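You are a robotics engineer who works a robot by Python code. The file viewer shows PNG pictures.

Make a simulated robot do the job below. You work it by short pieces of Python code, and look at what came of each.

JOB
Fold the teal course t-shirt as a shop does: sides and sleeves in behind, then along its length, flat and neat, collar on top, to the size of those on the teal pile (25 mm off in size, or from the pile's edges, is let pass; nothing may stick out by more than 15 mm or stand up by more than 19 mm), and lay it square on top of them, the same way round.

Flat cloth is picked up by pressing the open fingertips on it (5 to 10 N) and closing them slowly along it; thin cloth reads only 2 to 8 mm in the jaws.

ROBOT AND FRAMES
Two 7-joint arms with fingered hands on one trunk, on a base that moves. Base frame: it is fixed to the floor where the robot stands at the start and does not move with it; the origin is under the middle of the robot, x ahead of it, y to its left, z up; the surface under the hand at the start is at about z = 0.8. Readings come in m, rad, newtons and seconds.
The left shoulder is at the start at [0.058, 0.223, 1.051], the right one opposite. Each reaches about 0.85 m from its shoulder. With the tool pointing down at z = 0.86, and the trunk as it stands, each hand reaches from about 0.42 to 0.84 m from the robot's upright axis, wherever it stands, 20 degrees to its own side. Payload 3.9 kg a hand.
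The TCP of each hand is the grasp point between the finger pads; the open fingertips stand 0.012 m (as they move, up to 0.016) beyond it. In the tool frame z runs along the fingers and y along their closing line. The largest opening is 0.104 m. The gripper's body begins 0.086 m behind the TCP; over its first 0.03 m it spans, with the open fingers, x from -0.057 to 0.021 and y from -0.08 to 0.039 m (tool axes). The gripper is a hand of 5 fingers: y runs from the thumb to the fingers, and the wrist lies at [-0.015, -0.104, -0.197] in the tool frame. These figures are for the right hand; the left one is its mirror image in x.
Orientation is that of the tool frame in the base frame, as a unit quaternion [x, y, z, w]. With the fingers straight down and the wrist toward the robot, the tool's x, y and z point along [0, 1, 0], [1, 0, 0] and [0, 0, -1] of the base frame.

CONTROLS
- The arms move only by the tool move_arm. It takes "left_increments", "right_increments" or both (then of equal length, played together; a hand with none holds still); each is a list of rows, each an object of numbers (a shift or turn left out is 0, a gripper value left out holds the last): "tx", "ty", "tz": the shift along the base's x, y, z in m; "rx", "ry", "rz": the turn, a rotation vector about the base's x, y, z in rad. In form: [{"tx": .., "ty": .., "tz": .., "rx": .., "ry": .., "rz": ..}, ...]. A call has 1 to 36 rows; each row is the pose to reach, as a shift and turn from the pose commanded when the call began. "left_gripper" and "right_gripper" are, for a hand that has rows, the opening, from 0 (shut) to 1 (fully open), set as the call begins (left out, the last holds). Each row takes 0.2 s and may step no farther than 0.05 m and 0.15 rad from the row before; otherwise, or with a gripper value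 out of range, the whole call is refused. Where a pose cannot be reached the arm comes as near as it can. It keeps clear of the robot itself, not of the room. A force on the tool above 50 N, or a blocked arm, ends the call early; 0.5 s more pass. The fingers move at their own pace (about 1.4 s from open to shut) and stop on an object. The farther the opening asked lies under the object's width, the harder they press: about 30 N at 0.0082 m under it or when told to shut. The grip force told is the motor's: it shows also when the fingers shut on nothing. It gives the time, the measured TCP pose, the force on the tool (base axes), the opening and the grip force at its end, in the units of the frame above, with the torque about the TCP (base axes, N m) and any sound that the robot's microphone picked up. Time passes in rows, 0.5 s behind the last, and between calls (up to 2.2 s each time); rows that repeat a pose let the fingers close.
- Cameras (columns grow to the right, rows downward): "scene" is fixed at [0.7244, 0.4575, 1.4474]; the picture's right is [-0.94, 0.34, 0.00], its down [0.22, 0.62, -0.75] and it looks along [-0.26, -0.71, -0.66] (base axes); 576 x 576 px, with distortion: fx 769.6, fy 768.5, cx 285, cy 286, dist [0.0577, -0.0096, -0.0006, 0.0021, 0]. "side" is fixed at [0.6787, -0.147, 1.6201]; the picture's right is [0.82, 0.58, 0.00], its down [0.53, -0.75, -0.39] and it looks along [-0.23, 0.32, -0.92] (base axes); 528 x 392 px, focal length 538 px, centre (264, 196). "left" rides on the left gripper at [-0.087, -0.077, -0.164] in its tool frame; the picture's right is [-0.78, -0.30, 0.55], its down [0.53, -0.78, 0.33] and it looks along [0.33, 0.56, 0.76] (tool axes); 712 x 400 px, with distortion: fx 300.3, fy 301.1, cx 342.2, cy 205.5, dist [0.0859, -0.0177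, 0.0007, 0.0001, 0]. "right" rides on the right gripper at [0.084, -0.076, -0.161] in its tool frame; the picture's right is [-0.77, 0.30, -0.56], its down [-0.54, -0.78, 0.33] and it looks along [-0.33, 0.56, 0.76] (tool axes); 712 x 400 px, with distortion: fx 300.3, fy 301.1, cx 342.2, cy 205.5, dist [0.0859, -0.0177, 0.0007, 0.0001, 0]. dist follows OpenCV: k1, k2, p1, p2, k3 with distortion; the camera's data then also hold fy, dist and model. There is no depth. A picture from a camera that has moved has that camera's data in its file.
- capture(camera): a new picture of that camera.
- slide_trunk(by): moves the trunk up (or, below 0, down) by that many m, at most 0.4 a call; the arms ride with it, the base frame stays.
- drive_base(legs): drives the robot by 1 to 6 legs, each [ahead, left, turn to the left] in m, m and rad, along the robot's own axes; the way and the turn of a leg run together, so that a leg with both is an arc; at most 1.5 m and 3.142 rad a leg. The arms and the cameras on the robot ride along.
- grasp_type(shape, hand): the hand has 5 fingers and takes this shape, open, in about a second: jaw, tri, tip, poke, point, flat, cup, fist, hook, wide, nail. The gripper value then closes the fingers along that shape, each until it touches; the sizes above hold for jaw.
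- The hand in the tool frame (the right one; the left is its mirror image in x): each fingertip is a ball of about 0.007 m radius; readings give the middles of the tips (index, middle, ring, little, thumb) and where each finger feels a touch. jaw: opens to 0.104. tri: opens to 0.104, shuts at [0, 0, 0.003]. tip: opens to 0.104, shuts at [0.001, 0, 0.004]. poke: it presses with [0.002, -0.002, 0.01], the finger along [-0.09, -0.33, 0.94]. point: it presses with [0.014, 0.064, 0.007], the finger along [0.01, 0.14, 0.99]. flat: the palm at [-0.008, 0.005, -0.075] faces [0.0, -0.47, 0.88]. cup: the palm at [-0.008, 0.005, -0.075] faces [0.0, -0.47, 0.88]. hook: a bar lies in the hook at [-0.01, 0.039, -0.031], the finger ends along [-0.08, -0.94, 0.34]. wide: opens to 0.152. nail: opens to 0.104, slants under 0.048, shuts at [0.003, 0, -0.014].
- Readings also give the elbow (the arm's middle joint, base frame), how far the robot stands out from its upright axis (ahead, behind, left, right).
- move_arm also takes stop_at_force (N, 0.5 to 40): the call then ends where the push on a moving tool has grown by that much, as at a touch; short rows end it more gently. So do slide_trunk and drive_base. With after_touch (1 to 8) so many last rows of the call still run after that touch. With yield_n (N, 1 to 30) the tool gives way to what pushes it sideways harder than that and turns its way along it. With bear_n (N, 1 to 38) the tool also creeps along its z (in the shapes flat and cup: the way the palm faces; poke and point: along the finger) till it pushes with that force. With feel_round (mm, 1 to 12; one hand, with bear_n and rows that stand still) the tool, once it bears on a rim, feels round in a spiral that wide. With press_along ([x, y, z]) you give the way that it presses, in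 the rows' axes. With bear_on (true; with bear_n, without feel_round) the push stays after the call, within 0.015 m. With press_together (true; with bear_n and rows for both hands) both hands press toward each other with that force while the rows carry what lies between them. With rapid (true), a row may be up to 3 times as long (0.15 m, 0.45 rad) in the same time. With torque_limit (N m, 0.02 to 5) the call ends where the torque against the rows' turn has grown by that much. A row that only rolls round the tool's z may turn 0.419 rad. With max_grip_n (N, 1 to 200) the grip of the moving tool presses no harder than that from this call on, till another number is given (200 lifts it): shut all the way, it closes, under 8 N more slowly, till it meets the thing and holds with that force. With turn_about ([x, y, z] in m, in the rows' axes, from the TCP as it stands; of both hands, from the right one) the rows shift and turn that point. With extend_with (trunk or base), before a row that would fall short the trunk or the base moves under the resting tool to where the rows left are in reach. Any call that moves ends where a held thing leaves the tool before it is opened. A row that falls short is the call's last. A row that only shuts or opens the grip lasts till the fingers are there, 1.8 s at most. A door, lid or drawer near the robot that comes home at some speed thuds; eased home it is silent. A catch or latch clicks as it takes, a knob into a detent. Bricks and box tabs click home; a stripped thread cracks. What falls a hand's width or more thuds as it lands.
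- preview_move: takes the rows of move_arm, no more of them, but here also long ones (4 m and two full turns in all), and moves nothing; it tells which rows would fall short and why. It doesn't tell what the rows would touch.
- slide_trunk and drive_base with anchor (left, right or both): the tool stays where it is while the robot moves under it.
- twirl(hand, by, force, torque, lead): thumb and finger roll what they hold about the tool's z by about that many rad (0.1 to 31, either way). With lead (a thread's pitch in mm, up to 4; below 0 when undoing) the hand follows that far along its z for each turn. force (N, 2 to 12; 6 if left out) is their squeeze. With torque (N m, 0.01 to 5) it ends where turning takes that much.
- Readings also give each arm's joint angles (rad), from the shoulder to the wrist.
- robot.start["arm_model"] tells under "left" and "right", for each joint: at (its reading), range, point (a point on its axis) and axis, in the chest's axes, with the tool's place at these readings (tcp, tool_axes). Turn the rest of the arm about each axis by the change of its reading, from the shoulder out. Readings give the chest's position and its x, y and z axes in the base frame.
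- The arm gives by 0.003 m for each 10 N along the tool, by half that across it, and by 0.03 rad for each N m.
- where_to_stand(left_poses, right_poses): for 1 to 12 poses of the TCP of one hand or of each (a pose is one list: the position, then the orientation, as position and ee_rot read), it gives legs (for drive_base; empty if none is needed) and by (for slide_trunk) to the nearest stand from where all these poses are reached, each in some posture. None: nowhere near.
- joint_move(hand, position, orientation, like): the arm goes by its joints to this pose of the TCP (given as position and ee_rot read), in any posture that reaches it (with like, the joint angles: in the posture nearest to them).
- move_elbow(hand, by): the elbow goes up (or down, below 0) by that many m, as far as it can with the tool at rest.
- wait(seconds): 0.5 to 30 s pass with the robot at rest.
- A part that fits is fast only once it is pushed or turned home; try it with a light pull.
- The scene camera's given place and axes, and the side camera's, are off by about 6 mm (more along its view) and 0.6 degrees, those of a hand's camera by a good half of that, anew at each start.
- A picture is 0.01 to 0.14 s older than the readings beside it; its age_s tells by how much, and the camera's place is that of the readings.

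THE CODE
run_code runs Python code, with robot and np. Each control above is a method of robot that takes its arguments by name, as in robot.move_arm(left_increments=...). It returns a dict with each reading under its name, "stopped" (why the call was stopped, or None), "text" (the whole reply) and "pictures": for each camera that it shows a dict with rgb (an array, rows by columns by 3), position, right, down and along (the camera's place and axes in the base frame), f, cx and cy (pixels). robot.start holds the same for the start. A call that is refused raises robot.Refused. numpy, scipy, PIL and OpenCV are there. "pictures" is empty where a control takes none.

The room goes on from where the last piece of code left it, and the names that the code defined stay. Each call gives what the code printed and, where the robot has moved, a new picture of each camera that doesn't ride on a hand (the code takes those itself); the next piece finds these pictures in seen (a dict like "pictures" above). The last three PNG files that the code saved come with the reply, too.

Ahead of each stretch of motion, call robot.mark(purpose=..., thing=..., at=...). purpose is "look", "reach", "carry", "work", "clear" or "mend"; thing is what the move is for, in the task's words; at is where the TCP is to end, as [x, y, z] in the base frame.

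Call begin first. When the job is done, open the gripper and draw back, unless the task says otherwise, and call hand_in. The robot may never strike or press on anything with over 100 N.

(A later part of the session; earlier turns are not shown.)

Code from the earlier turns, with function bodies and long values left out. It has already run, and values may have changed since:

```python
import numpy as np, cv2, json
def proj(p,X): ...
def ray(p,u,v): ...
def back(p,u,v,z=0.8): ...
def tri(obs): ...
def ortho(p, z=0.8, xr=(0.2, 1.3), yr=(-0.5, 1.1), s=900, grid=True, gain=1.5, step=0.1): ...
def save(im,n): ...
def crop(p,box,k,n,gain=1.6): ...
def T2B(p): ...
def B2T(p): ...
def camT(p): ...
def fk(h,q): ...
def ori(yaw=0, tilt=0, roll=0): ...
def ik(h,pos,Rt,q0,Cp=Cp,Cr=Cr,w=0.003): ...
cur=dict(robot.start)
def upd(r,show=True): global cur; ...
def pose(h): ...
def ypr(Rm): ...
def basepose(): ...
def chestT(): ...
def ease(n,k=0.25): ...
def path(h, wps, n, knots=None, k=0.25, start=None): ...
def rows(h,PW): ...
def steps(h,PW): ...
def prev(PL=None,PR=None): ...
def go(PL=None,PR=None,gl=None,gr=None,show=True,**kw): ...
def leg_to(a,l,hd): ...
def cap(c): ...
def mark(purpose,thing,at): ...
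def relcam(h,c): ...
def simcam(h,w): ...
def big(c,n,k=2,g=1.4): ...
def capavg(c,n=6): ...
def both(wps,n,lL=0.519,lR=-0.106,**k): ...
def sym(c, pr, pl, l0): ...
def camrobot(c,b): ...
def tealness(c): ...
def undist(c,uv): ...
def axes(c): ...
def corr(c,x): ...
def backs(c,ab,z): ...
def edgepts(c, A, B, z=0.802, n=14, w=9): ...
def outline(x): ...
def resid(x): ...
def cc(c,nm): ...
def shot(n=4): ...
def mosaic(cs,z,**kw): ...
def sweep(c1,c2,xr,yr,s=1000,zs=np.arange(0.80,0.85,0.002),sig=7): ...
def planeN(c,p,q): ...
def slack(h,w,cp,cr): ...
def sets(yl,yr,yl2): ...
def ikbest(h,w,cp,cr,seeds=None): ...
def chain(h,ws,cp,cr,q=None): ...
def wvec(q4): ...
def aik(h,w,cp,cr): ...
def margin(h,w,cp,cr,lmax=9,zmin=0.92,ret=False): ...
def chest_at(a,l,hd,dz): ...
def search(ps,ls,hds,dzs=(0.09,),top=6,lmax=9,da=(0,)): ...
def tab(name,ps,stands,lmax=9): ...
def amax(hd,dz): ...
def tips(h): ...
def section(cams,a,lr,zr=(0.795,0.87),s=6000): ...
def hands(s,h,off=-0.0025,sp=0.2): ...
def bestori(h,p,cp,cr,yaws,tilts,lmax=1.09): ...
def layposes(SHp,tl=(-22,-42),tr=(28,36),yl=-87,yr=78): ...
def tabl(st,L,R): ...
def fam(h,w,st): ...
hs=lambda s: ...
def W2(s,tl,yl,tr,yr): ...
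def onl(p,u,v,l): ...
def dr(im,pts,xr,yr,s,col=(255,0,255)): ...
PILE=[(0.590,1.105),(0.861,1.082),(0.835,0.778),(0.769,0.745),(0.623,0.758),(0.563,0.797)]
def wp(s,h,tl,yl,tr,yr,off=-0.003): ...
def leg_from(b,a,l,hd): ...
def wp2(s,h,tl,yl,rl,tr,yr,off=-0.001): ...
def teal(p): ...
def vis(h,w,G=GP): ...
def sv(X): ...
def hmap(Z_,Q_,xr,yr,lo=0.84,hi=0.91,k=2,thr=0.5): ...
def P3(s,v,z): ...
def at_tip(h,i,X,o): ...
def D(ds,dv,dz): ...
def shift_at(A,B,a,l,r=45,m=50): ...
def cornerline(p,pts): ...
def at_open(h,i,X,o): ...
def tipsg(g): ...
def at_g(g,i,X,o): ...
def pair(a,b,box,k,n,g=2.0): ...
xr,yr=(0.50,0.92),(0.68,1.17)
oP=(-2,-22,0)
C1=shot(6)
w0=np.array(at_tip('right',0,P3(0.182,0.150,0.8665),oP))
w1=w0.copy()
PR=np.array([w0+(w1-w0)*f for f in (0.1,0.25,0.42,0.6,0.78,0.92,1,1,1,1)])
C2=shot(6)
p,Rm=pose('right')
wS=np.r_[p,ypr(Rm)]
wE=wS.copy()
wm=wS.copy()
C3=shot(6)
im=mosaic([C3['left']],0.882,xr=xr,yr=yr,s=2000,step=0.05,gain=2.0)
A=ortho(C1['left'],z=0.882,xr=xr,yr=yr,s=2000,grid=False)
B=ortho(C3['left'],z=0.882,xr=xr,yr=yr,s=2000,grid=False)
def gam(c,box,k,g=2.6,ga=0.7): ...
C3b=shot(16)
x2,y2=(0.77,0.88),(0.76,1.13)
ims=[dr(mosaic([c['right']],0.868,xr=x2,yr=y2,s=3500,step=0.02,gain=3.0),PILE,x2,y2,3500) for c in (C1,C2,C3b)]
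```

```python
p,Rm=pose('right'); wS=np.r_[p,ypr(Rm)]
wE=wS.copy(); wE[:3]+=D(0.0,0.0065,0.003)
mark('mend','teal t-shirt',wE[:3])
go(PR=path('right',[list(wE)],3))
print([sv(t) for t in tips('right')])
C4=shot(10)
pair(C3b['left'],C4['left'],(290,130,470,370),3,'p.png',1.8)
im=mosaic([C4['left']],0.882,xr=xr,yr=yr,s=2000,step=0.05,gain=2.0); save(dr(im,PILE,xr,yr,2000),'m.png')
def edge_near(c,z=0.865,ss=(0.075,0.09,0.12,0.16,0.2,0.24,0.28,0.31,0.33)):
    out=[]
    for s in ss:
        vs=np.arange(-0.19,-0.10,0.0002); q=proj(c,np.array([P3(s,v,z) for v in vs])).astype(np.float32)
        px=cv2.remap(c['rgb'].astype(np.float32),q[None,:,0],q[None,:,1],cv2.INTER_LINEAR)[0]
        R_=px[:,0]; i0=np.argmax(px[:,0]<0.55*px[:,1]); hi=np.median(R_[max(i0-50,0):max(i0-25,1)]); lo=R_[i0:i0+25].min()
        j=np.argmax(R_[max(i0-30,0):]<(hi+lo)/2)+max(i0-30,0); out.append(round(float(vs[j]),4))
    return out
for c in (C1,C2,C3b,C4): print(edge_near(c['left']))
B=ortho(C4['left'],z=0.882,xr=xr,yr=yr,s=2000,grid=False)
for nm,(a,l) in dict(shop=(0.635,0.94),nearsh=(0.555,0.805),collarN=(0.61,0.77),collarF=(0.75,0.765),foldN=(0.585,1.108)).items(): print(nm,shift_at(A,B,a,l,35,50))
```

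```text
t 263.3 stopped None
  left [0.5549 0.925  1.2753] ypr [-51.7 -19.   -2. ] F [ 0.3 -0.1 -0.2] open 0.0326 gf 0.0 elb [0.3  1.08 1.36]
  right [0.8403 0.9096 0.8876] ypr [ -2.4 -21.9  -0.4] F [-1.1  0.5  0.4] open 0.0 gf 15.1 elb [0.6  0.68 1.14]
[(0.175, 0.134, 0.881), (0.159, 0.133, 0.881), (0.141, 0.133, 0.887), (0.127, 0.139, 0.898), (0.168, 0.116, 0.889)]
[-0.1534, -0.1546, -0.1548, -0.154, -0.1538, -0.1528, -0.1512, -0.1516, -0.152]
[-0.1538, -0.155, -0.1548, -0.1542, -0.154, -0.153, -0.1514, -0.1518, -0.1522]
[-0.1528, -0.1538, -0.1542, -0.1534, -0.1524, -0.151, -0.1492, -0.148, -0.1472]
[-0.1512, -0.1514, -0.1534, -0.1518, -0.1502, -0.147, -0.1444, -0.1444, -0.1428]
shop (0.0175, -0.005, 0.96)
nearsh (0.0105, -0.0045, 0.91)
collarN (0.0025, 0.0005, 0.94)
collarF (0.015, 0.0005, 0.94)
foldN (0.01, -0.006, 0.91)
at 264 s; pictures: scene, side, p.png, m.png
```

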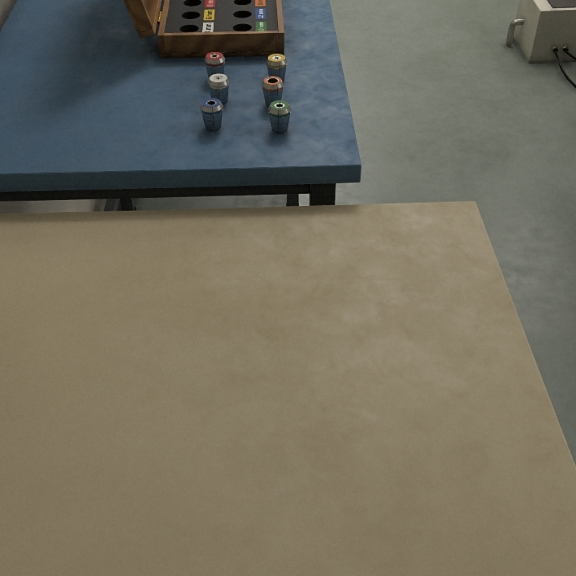

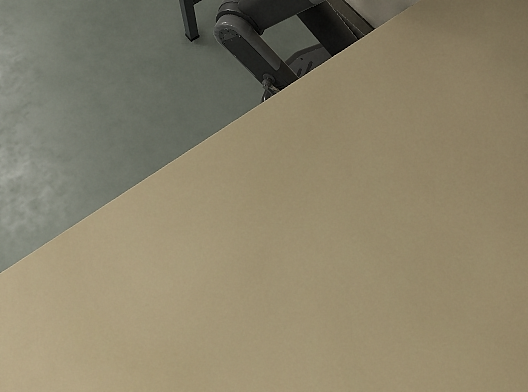

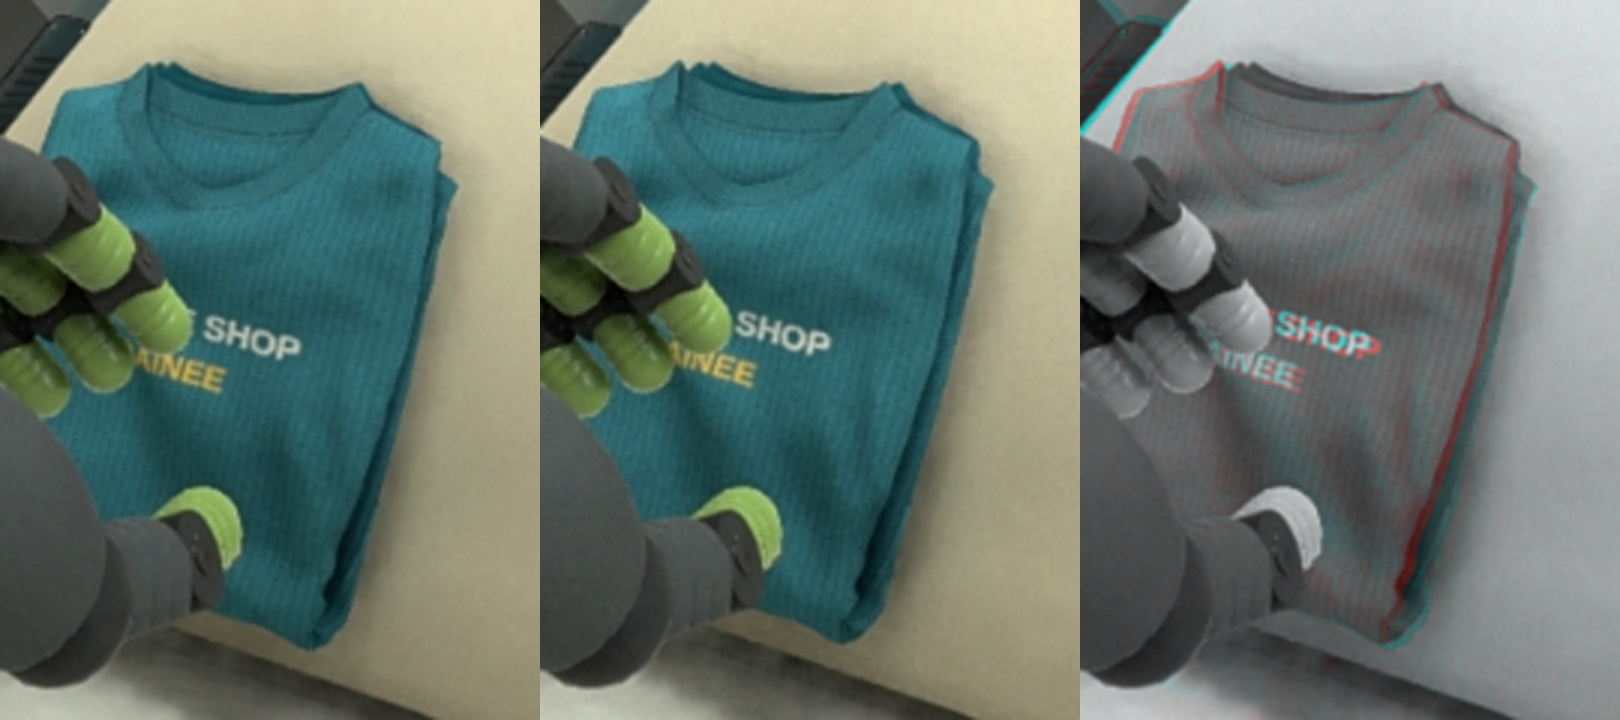

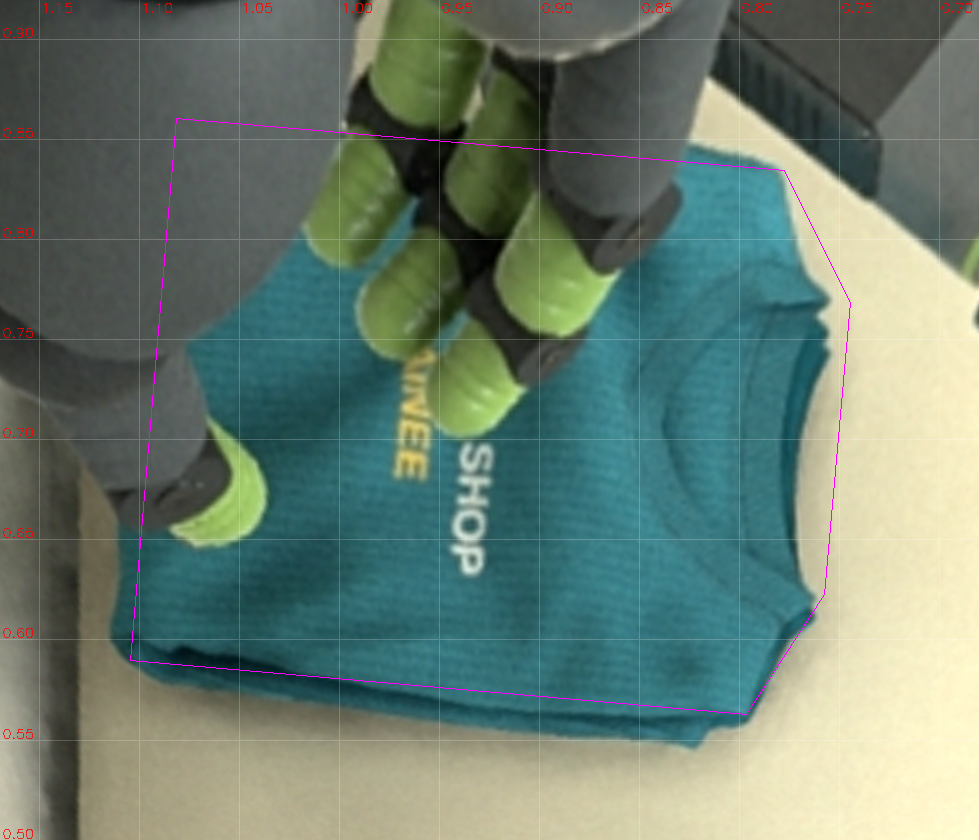

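```python
C4b=shot(16)
save(np.vstack([gam(C3b['right'],(0,40,380,280),3),gam(C4b['right'],(0,40,380,280),3)]),'c.png')
ims=[dr(mosaic([c['right']],0.868,xr=x2,yr=y2,s=3500,step=0.02,gain=3.0),PILE,x2,y2,3500) for c in (C1,C3b,C4b)]
save(np.vstack(ims),'m.png')
save(np.hstack([gam(c['left'],(385,145,455,360),6,2.0) for c in (C1,C3b,C4b)]),'l.png')
```

```text
at 264 s; pictures: c.png, m.png, l.png
```

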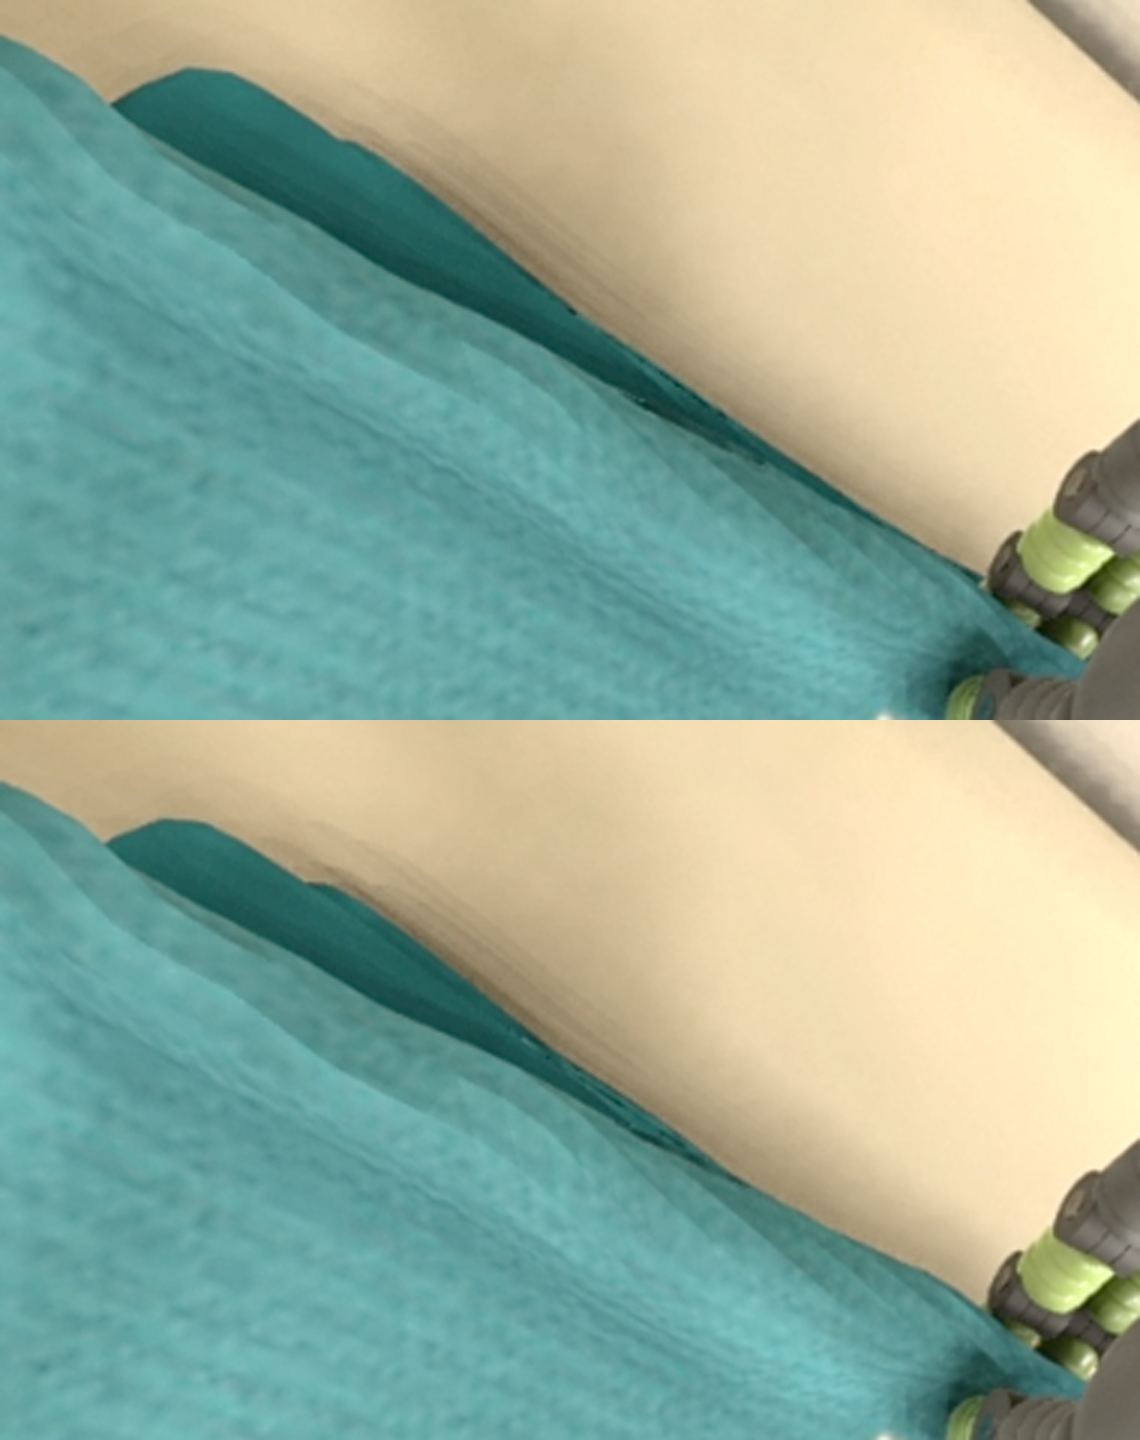

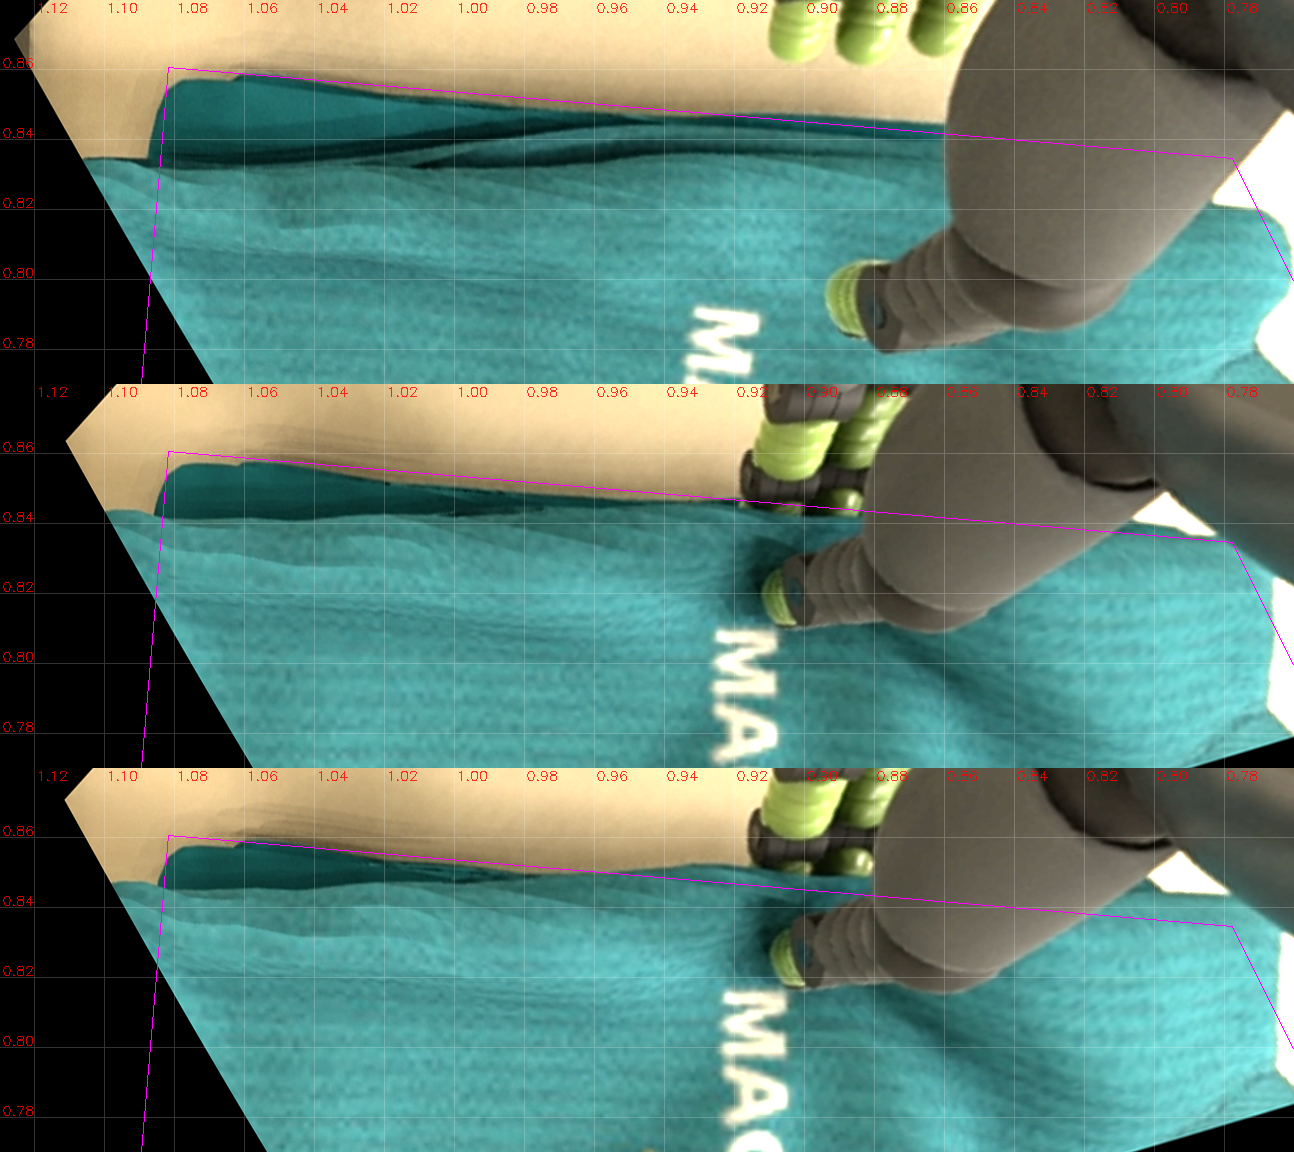

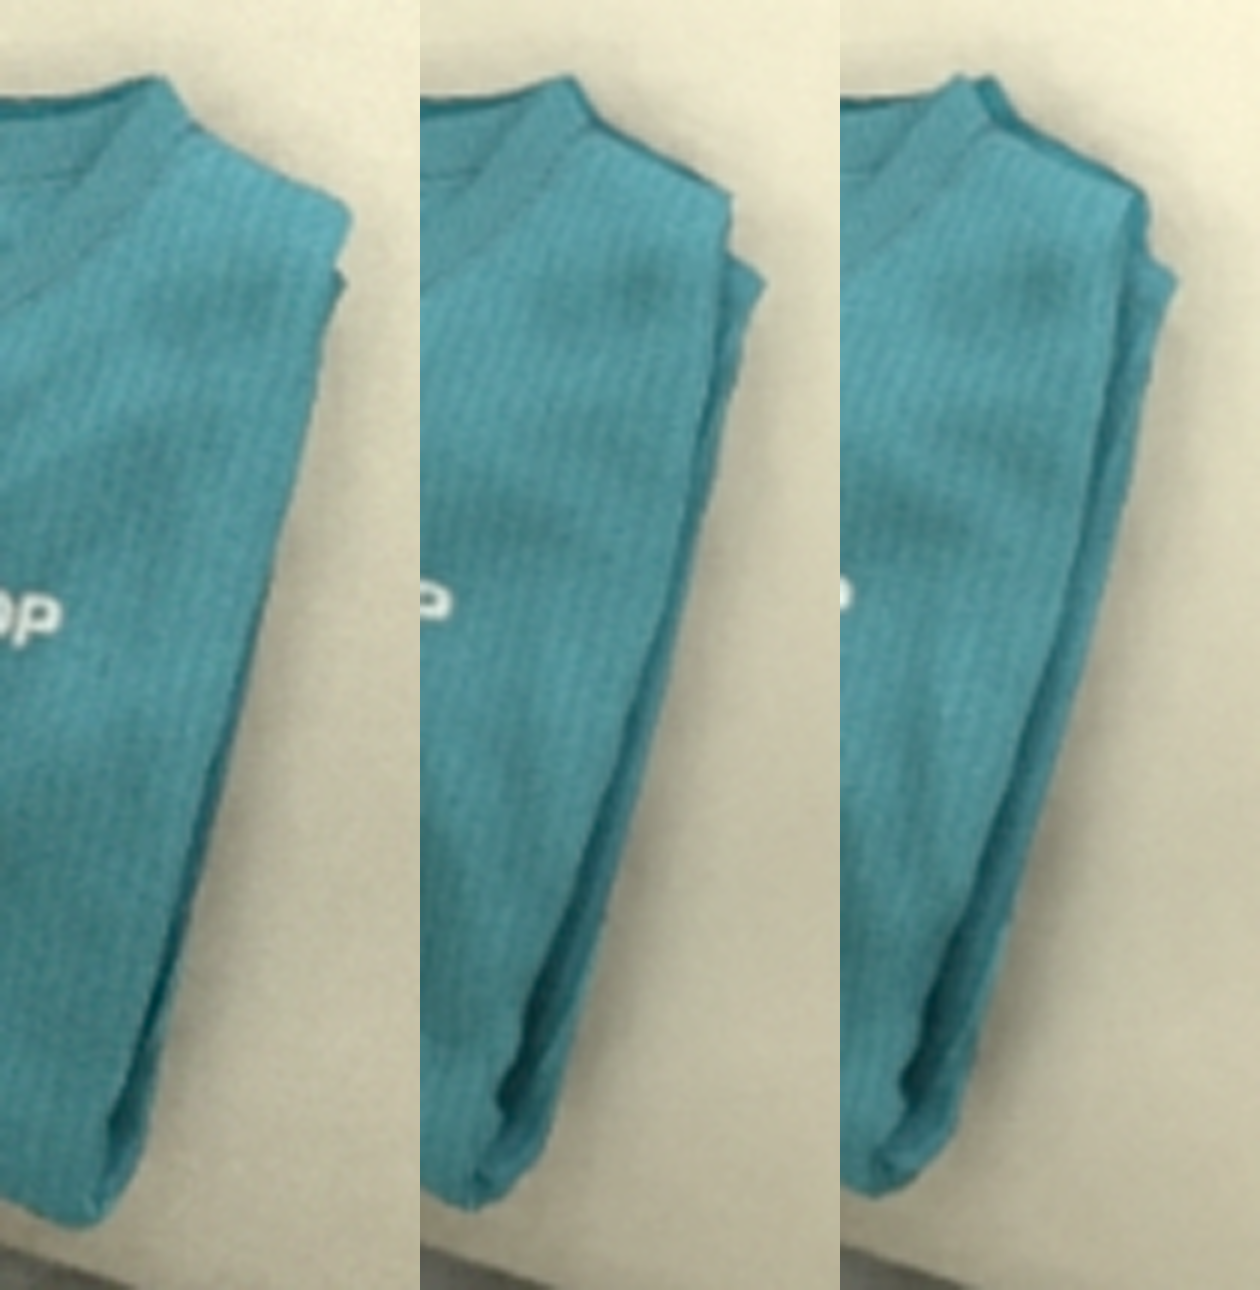

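```python
print(sv(back(C2['left'],306.7,175.7,0.865)),sv(back(C2['left'],306.7,175.7,0.875)))
p,Rm=pose('right'); wS=np.r_[p,ypr(Rm)]
wE=wS.copy(); wE[:3]+=D(0.0,-0.011,-0.007)
mark('mend','teal t-shirt',wE[:3])
go(PR=path('right',[list(wE)],4))
print([sv(t) for t in tips('right')])
C5=shot(10)
pair(C4b['left'],C5['left'],(290,130,470,370),3,'p.png',1.8)
im=mosaic([C5['left']],0.882,xr=xr,yr=yr,s=2000,step=0.05,gain=2.0); save(dr(im,PILE,xr,yr,2000),'m.png')
for c in (C1,C4,C5): print(edge_near(c['left']))
B=ortho(C5['left'],z=0.882,xr=xr,yr=yr,s=2000,grid=False)
for nm,(a,l) in dict(shop=(0.635,0.94),nearsh=(0.555,0.805),collarN=(0.61,0.77),collarF=(0.75,0.765),foldN=(0.585,1.108)).items(): print(nm,shift_at(A,B,a,l,35,50))
big(C5['right'],'r1.png',2,1.8)
```

```text
(0.075, 0.141, 0.865) (0.076, 0.135, 0.875)
t 264.7 stopped None
  left [0.5549 0.925  1.2753] ypr [-51.7 -19.   -2. ] F [ 0.2 -0.  -0.5] open 0.0326 gf 0.1 elb [0.3  1.08 1.36]
  right [0.8306 0.9102 0.8817] ypr [ -2.4 -21.6  -0.5] F [0.5 0.3 2.2] open 0.0 gf 15.0 elb [0.6  0.67 1.14]
[(0.175, 0.124, 0.875), (0.159, 0.124, 0.875), (0.141, 0.123, 0.881), (0.127, 0.13, 0.892), (0.168, 0.106, 0.883)]
[-0.1534, -0.1546, -0.1548, -0.154, -0.1538, -0.1528, -0.1512, -0.1516, -0.152]
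[-0.1512, -0.1514, -0.1534, -0.1518, -0.1502, -0.147, -0.1444, -0.1444, -0.1428]
[-0.1512, -0.1516, -0.1534, -0.1518, -0.15, -0.1472, -0.1444, -0.144, -0.1428]
shop (0.016, -0.004, 0.97)
nearsh (0.0105, -0.0045, 0.92)
collarN (0.0025, 0.0, 0.94)
collarF (0.014, 0.0, 0.94)
foldN (0.0095, -0.005, 0.92)
at 265 s; pictures: scene, side, p.png, m.png, r1.png
```

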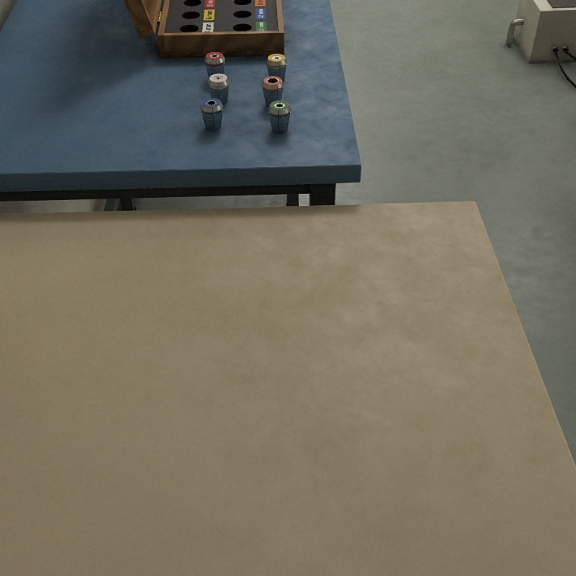

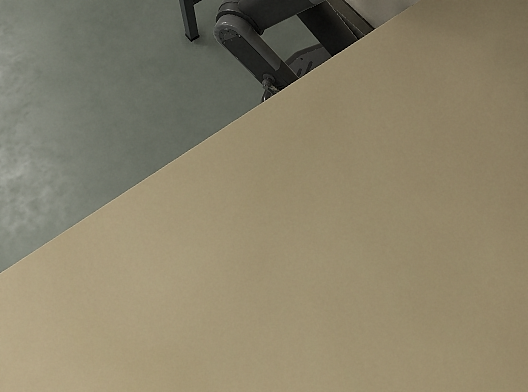

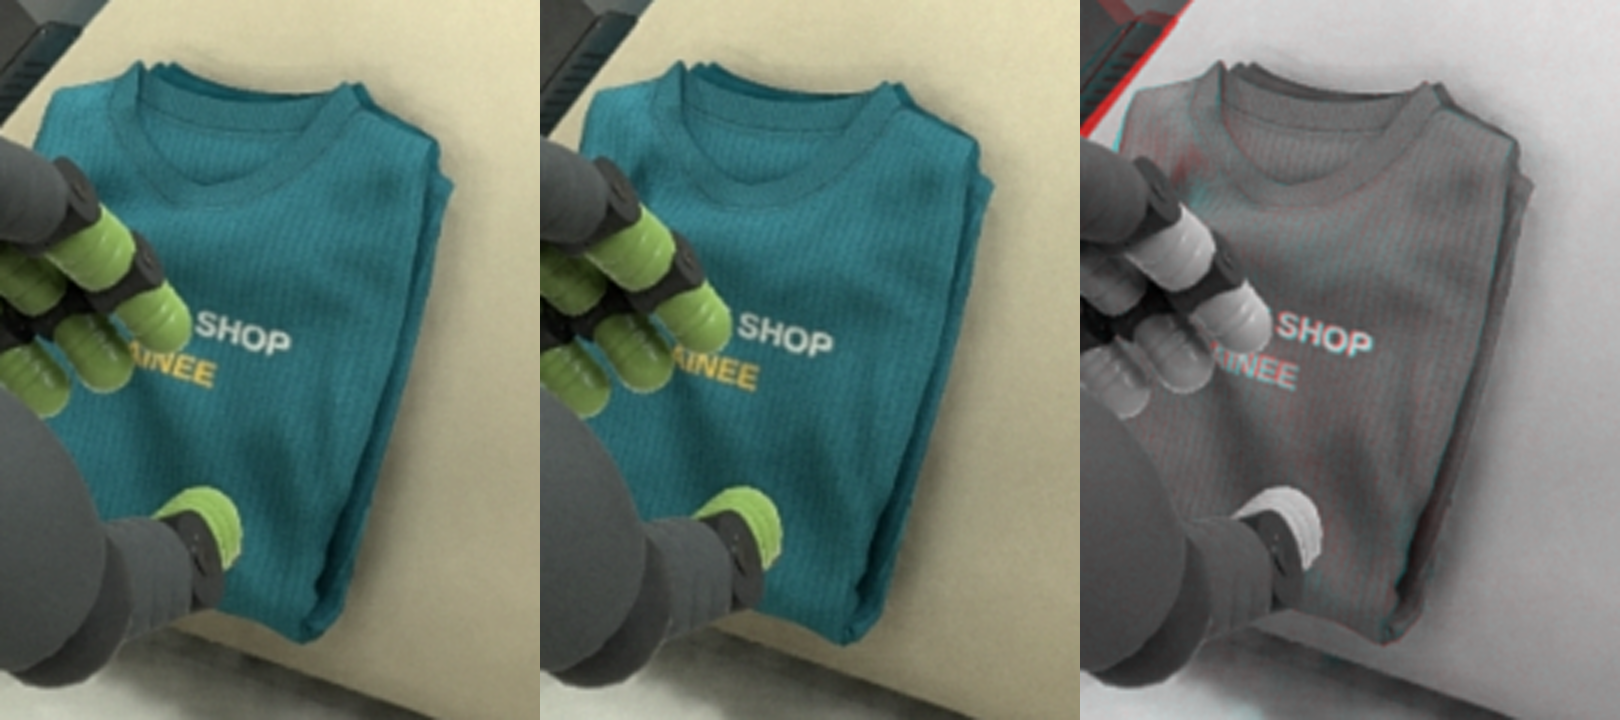

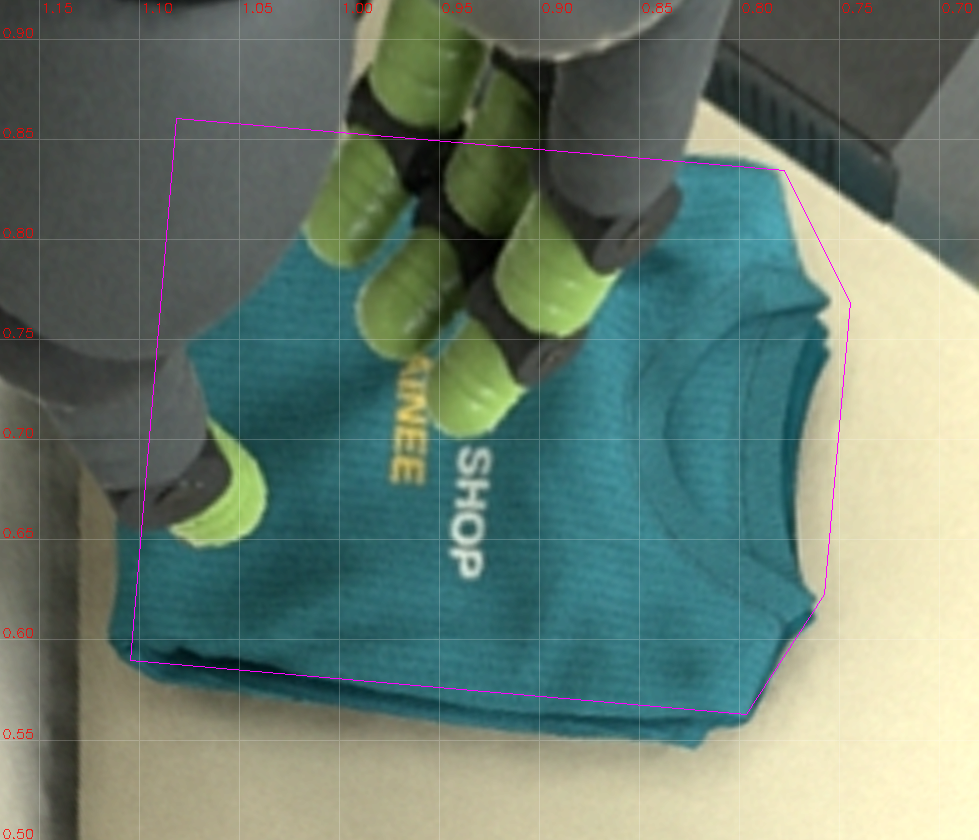

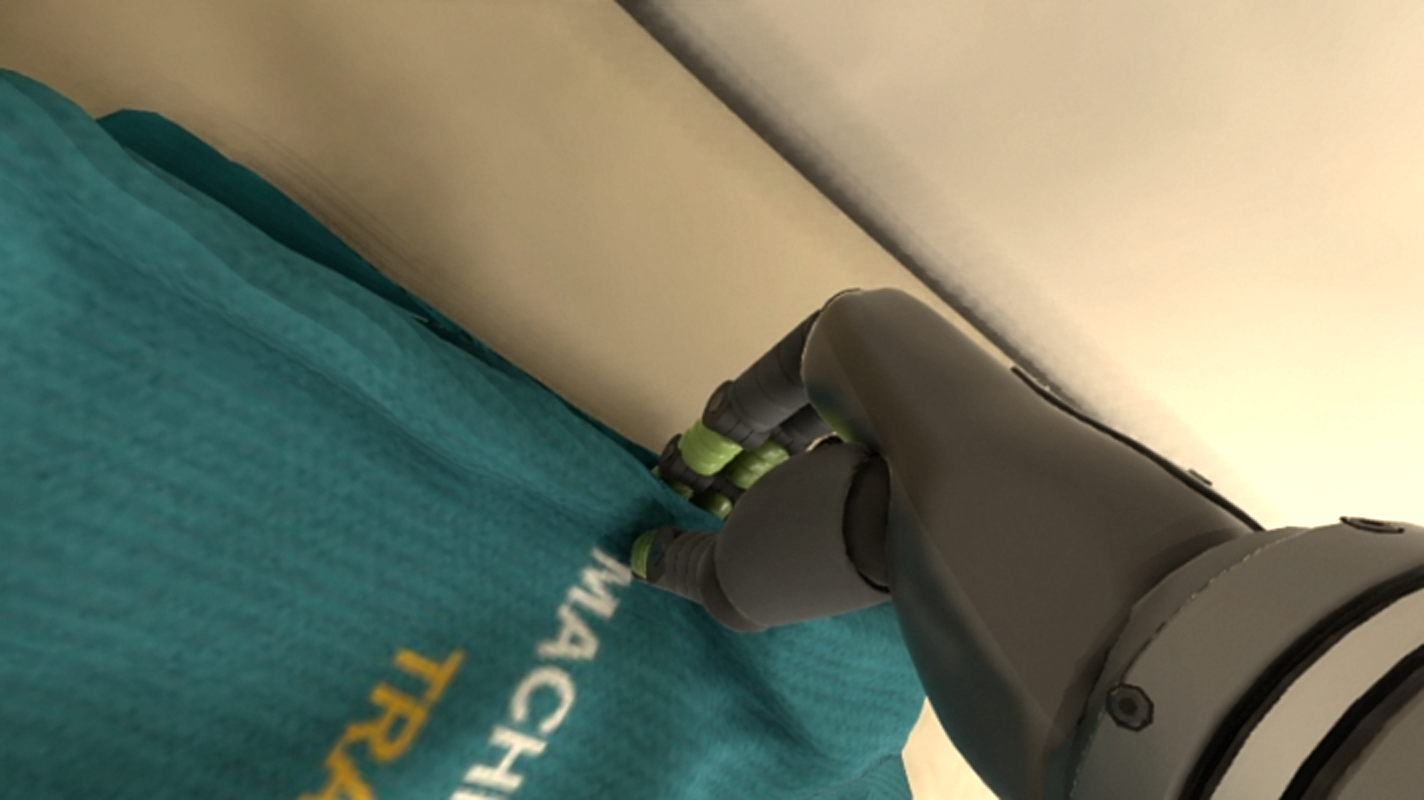

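```python
cp,cr=chestT()
Gf=np.array([P3(s,v,0.875) for s in np.arange(0.0,0.37,0.03) for v in (0.155,0.13)])
Gn=np.array([P3(s,v,0.875) for s in np.arange(0.0,0.37,0.03) for v in (-0.16,-0.13)])
Gh=np.array([P3(s,v,0.87) for s in (0.04,0.06,0.08,0.1,0.12) for v in (0.16,0.14,0.12)])
res=[]
for a in (0.55,0.6,0.65,0.7,0.75,0.8):
  for l in (0.75,0.8,0.85,0.9):
    for z in (1.0,1.05,1.1):
      for yaw in (0,20,40,60):
        for tilt in (-30,-15,0):
            w=[a,l,z,yaw,tilt,0]
            vf,cam=vis('right',w,Gf); vn,_=vis('right',w,Gn); vh,_=vis('right',w,Gh)
            if vh>0.99 and vf>0.8:
                m=margin('right',w,cp,cr)
                if m>0.15: res.append((round(vf+vn,2),w,round(float(m),2),sv(cam)))
res.sort(key=lambda x:-x[0])
for r_ in res[:40]: print(r_)
print('near pinch margins')
for s in (0.12,0.16,0.2):
    print(s,[(yaw,tilt,round(float(margin('right',at_g(0.5,4,P3(s,-0.152,0.876),(yaw,tilt,0)),cp,cr)),2)) for yaw in (-5,15,35) for tilt in (10,22,35)])
```

```text
(np.float64(1.77), [0.55, 0.85, 1.1, 0, 0, 0], 0.24, (0.163, -0.237, 1.26))
(np.float64(1.58), [0.55, 0.85, 1.05, 0, 0, 0], 0.18, (0.163, -0.237, 1.21))
(np.float64(1.58), [0.6, 0.8, 1.1, 0, 0, 0], 0.24, (0.118, -0.183, 1.26))
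(np.float64(1.5), [0.6, 0.8, 1.05, 0, 0, 0], 0.18, (0.118, -0.183, 1.21))
(np.float64(1.5), [0.65, 0.8, 1.1, 0, -15, 0], 0.48, (0.126, -0.089, 1.274))
(np.float64(1.38), [0.65, 0.8, 1.1, 0, 0, 0], 0.38, (0.122, -0.133, 1.26))
(np.float64(1.35), [0.6, 0.75, 1.1, 0, 0, 0], 0.15, (0.068, -0.178, 1.26))
(np.float64(1.35), [0.7, 0.8, 1.1, 0, -15, 0], 0.48, (0.13, -0.039, 1.274))
(np.float64(1.27), [0.65, 0.75, 1.1, 0, 0, 0], 0.3, (0.072, -0.129, 1.26))
(np.float64(1.27), [0.8, 0.75, 1.1, 60, -15, 0], 0.52, (0.014, 0.014, 1.274))
(np.float64(1.27), [0.8, 0.8, 1.1, 60, -15, 0], 0.49, (0.064, 0.01, 1.274))
(np.float64(1.23), [0.7, 0.75, 1.1, 0, -15, 0], 0.47, (0.08, -0.035, 1.274))
(np.float64(1.19), [0.7, 0.75, 1.1, 20, 0, 0], 0.46, (0.043, -0.1, 1.26))
(np.float64(1.19), [0.8, 0.75, 1.1, 0, -30, 0], 0.43, (0.092, 0.111, 1.276))
(np.float64(1.15), [0.8, 0.8, 1.1, 60, 0, 0], 0.61, (0.024, -0.009, 1.26))
(np.float64(1.12), [0.65, 0.8, 1.05, 0, 0, 0], 0.32, (0.122, -0.133, 1.21))
(np.float64(1.12), [0.8, 0.75, 1.1, 60, 0, 0], 0.63, (-0.026, -0.005, 1.26))
(np.float64(1.08), [0.75, 0.75, 1.1, 20, -15, 0], 0.55, (0.066, -0.011, 1.274))
(np.float64(1.04), [0.7, 0.8, 1.1, 0, 0, 0], 0.51, (0.126, -0.083, 1.26))
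(np.float64(1.04), [0.75, 0.8, 1.1, 0, -15, 0], 0.53, (0.134, 0.011, 1.274))
(np.float64(1.0), [0.75, 0.75, 1.1, 0, -15, 0], 0.49, (0.084, 0.015, 1.274))
(np.float64(1.0), [0.75, 0.75, 1.1, 20, 0, 0], 0.64, (0.047, -0.051, 1.26))
(np.float64(1.0), [0.75, 0.75, 1.1, 40, 0, 0], 0.71, (0.009, -0.059, 1.26))
(np.float64(1.0), [0.75, 0.8, 1.1, 0, 0, 0], 0.55, (0.13, -0.033, 1.26))
(np.float64(1.0), [0.8, 0.75, 1.05, 40, 0, 0], 0.72, (0.013, -0.01, 1.21))
(np.float64(1.0), [0.8, 0.75, 1.1, 20, 0, 0], 0.73, (0.052, -0.001, 1.26))
(np.float64(1.0), [0.8, 0.75, 1.1, 40, 0, 0], 0.7, (0.013, -0.01, 1.26))
(np.float64(1.0), [0.8, 0.8, 1.1, 20, -15, 0], 0.56, (0.12, 0.035, 1.274))
(np.float64(0.96), [0.7, 0.75, 1.1, 0, 0, 0], 0.46, (0.076, -0.079, 1.26))
(np.float64(0.96), [0.8, 0.75, 1.05, 60, 0, 0], 0.65, (-0.026, -0.005, 1.21))
(np.float64(0.96), [0.8, 0.8, 1.1, 0, -15, 0], 0.54, (0.138, 0.06, 1.274))
(np.float64(0.96), [0.8, 0.8, 1.1, 20, 0, 0], 0.71, (0.101, -0.005, 1.26))
(np.float64(0.96), [0.8, 0.8, 1.1, 40, -15, 0], 0.53, (0.094, 0.017, 1.274))
(np.float64(0.96), [0.8, 0.8, 1.1, 40, 0, 0], 0.68, (0.063, -0.014, 1.26))
(np.float64(0.92), [0.75, 0.75, 1.05, 20, 0, 0], 0.59, (0.047, -0.051, 1.21))
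(np.float64(0.92), [0.75, 0.8, 1.1, 20, 0, 0], 0.69, (0.097, -0.055, 1.26))
(np.float64(0.92), [0.8, 0.75, 1.05, 20, 0, 0], 0.76, (0.052, -0.001, 1.21))
(np.float64(0.92), [0.8, 0.75, 1.1, 40, -15, 0], 0.57, (0.044, 0.022, 1.274))
(np.float64(0.92), [0.8, 0.8, 1.05, 20, 0, 0], 0.73, (0.101, -0.005, 1.21))
(np.float64(0.88), [0.7, 0.8, 1.05, 0, 0, 0], 0.48, (0.126, -0.083, 1.21))
near pinch margins
0.12 [(-5, 10, 0.34), (-5, 22, 0.2), (-5, 35, 0.07), (15, 10, 0.26), (15, 22, 0.2), (15, 35, 0.15), (35, 10, 0.22), (35, 22, 0.15), (35, 35, 0.12)]
0.16 [(-5, 10, 0.39), (-5, 22, 0.26), (-5, 35, 0.11), (15, 10, 0.38), (15, 22, 0.32), (15, 35, 0.13), (35, 10, 0.33), (35, 22, 0.25), (35, 35, 0.22)]
0.2 [(-5, 10, 0.39), (-5, 22, 0.28), (-5, 35, 0.16), (15, 10, 0.5), (15, 22, 0.36), (15, 35, 0.19), (35, 10, 0.45), (35, 22, 0.36), (35, 35, 0.33)]
at 265 s; pictures: none, as the robot has not moved
```

```python
p,Rm=pose('right'); wS=np.r_[p,ypr(Rm)]
w1=wS.copy(); w1[:3]+=D(0,0.012,0.004)
w2=wS.copy(); w2[:3]+=D(-0.005,0.018,0.04)
wL=[0.81,0.775,1.06,0,-28,0]
print(vis('right',wL,Gf),vis('right',wL,Gh),vis('right',wL,Gn),margin('right',wL,cp,cr))
PR=np.vstack([[wS+(w1-wS)*f for f in (0.05,0.25,0.55,0.85,1.0)],path('right',[list(w2),wL],10,start=w1)])
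r=prev(PR=PR)
assert 'every row is in reach' in r['text']
mark('clear','teal t-shirt',wL[:3])
go(PR=PR,gr=0.45)
C6=shot(12)
big(C6['right'],'r1.png',2,1.8)
im=mosaic([C6['right']],0.875,xr=xr,yr=yr,s=2000,step=0.05,gain=2.2); save(dr(im,PILE,xr,yr,2000),'m.png')
im=mosaic([C6['left']],0.875,xr=xr,yr=yr,s=2000,step=0.05,gain=2.0); save(dr(im,PILE,xr,yr,2000),'m2.png')
print(edge_near(C6['left']))
```

```text
(np.float64(0.8076923076923077), array([0.81775116, 0.85914259, 1.23680284])) (np.float64(1.0), array([0.81775116, 0.85914259, 1.23680284])) (np.float64(0.07692307692307693), array([0.81775116, 0.85914259, 1.23680284])) 0.4425625960574542
right steps (np.float64(0.032), 0.026)
every row is in reach
right fingertips at the last pose, as now bent (base frame): [[1.008, 0.502, 1.052], [1.002, 0.487, 1.053], [0.996, 0.471, 1.058], [0.998, 0.455, 1.068], [0.99, 0.501, 1.062]]
t 269.2 stopped None
  left [0.555  0.925  1.2753] ypr [-51.7 -19.   -2. ] F [ 0.2 -0.  -0.4] open 0.0326 gf 0.1 elb [0.3  1.08 1.36]
  right [0.8093 0.7751 1.0595] ypr [ -0.1 -27.9   0.3] F [-0.4 -0.1 -0.1] open 0.047 gf 0.0 elb [0.6  0.55 1.21]
[-0.1512, -0.1514, -0.1532, -0.152, -0.15, -0.1472, -0.1446, -0.1438, -0.1426]
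at 269 s; pictures: scene, side, r1.png, m.png, m2.png
```

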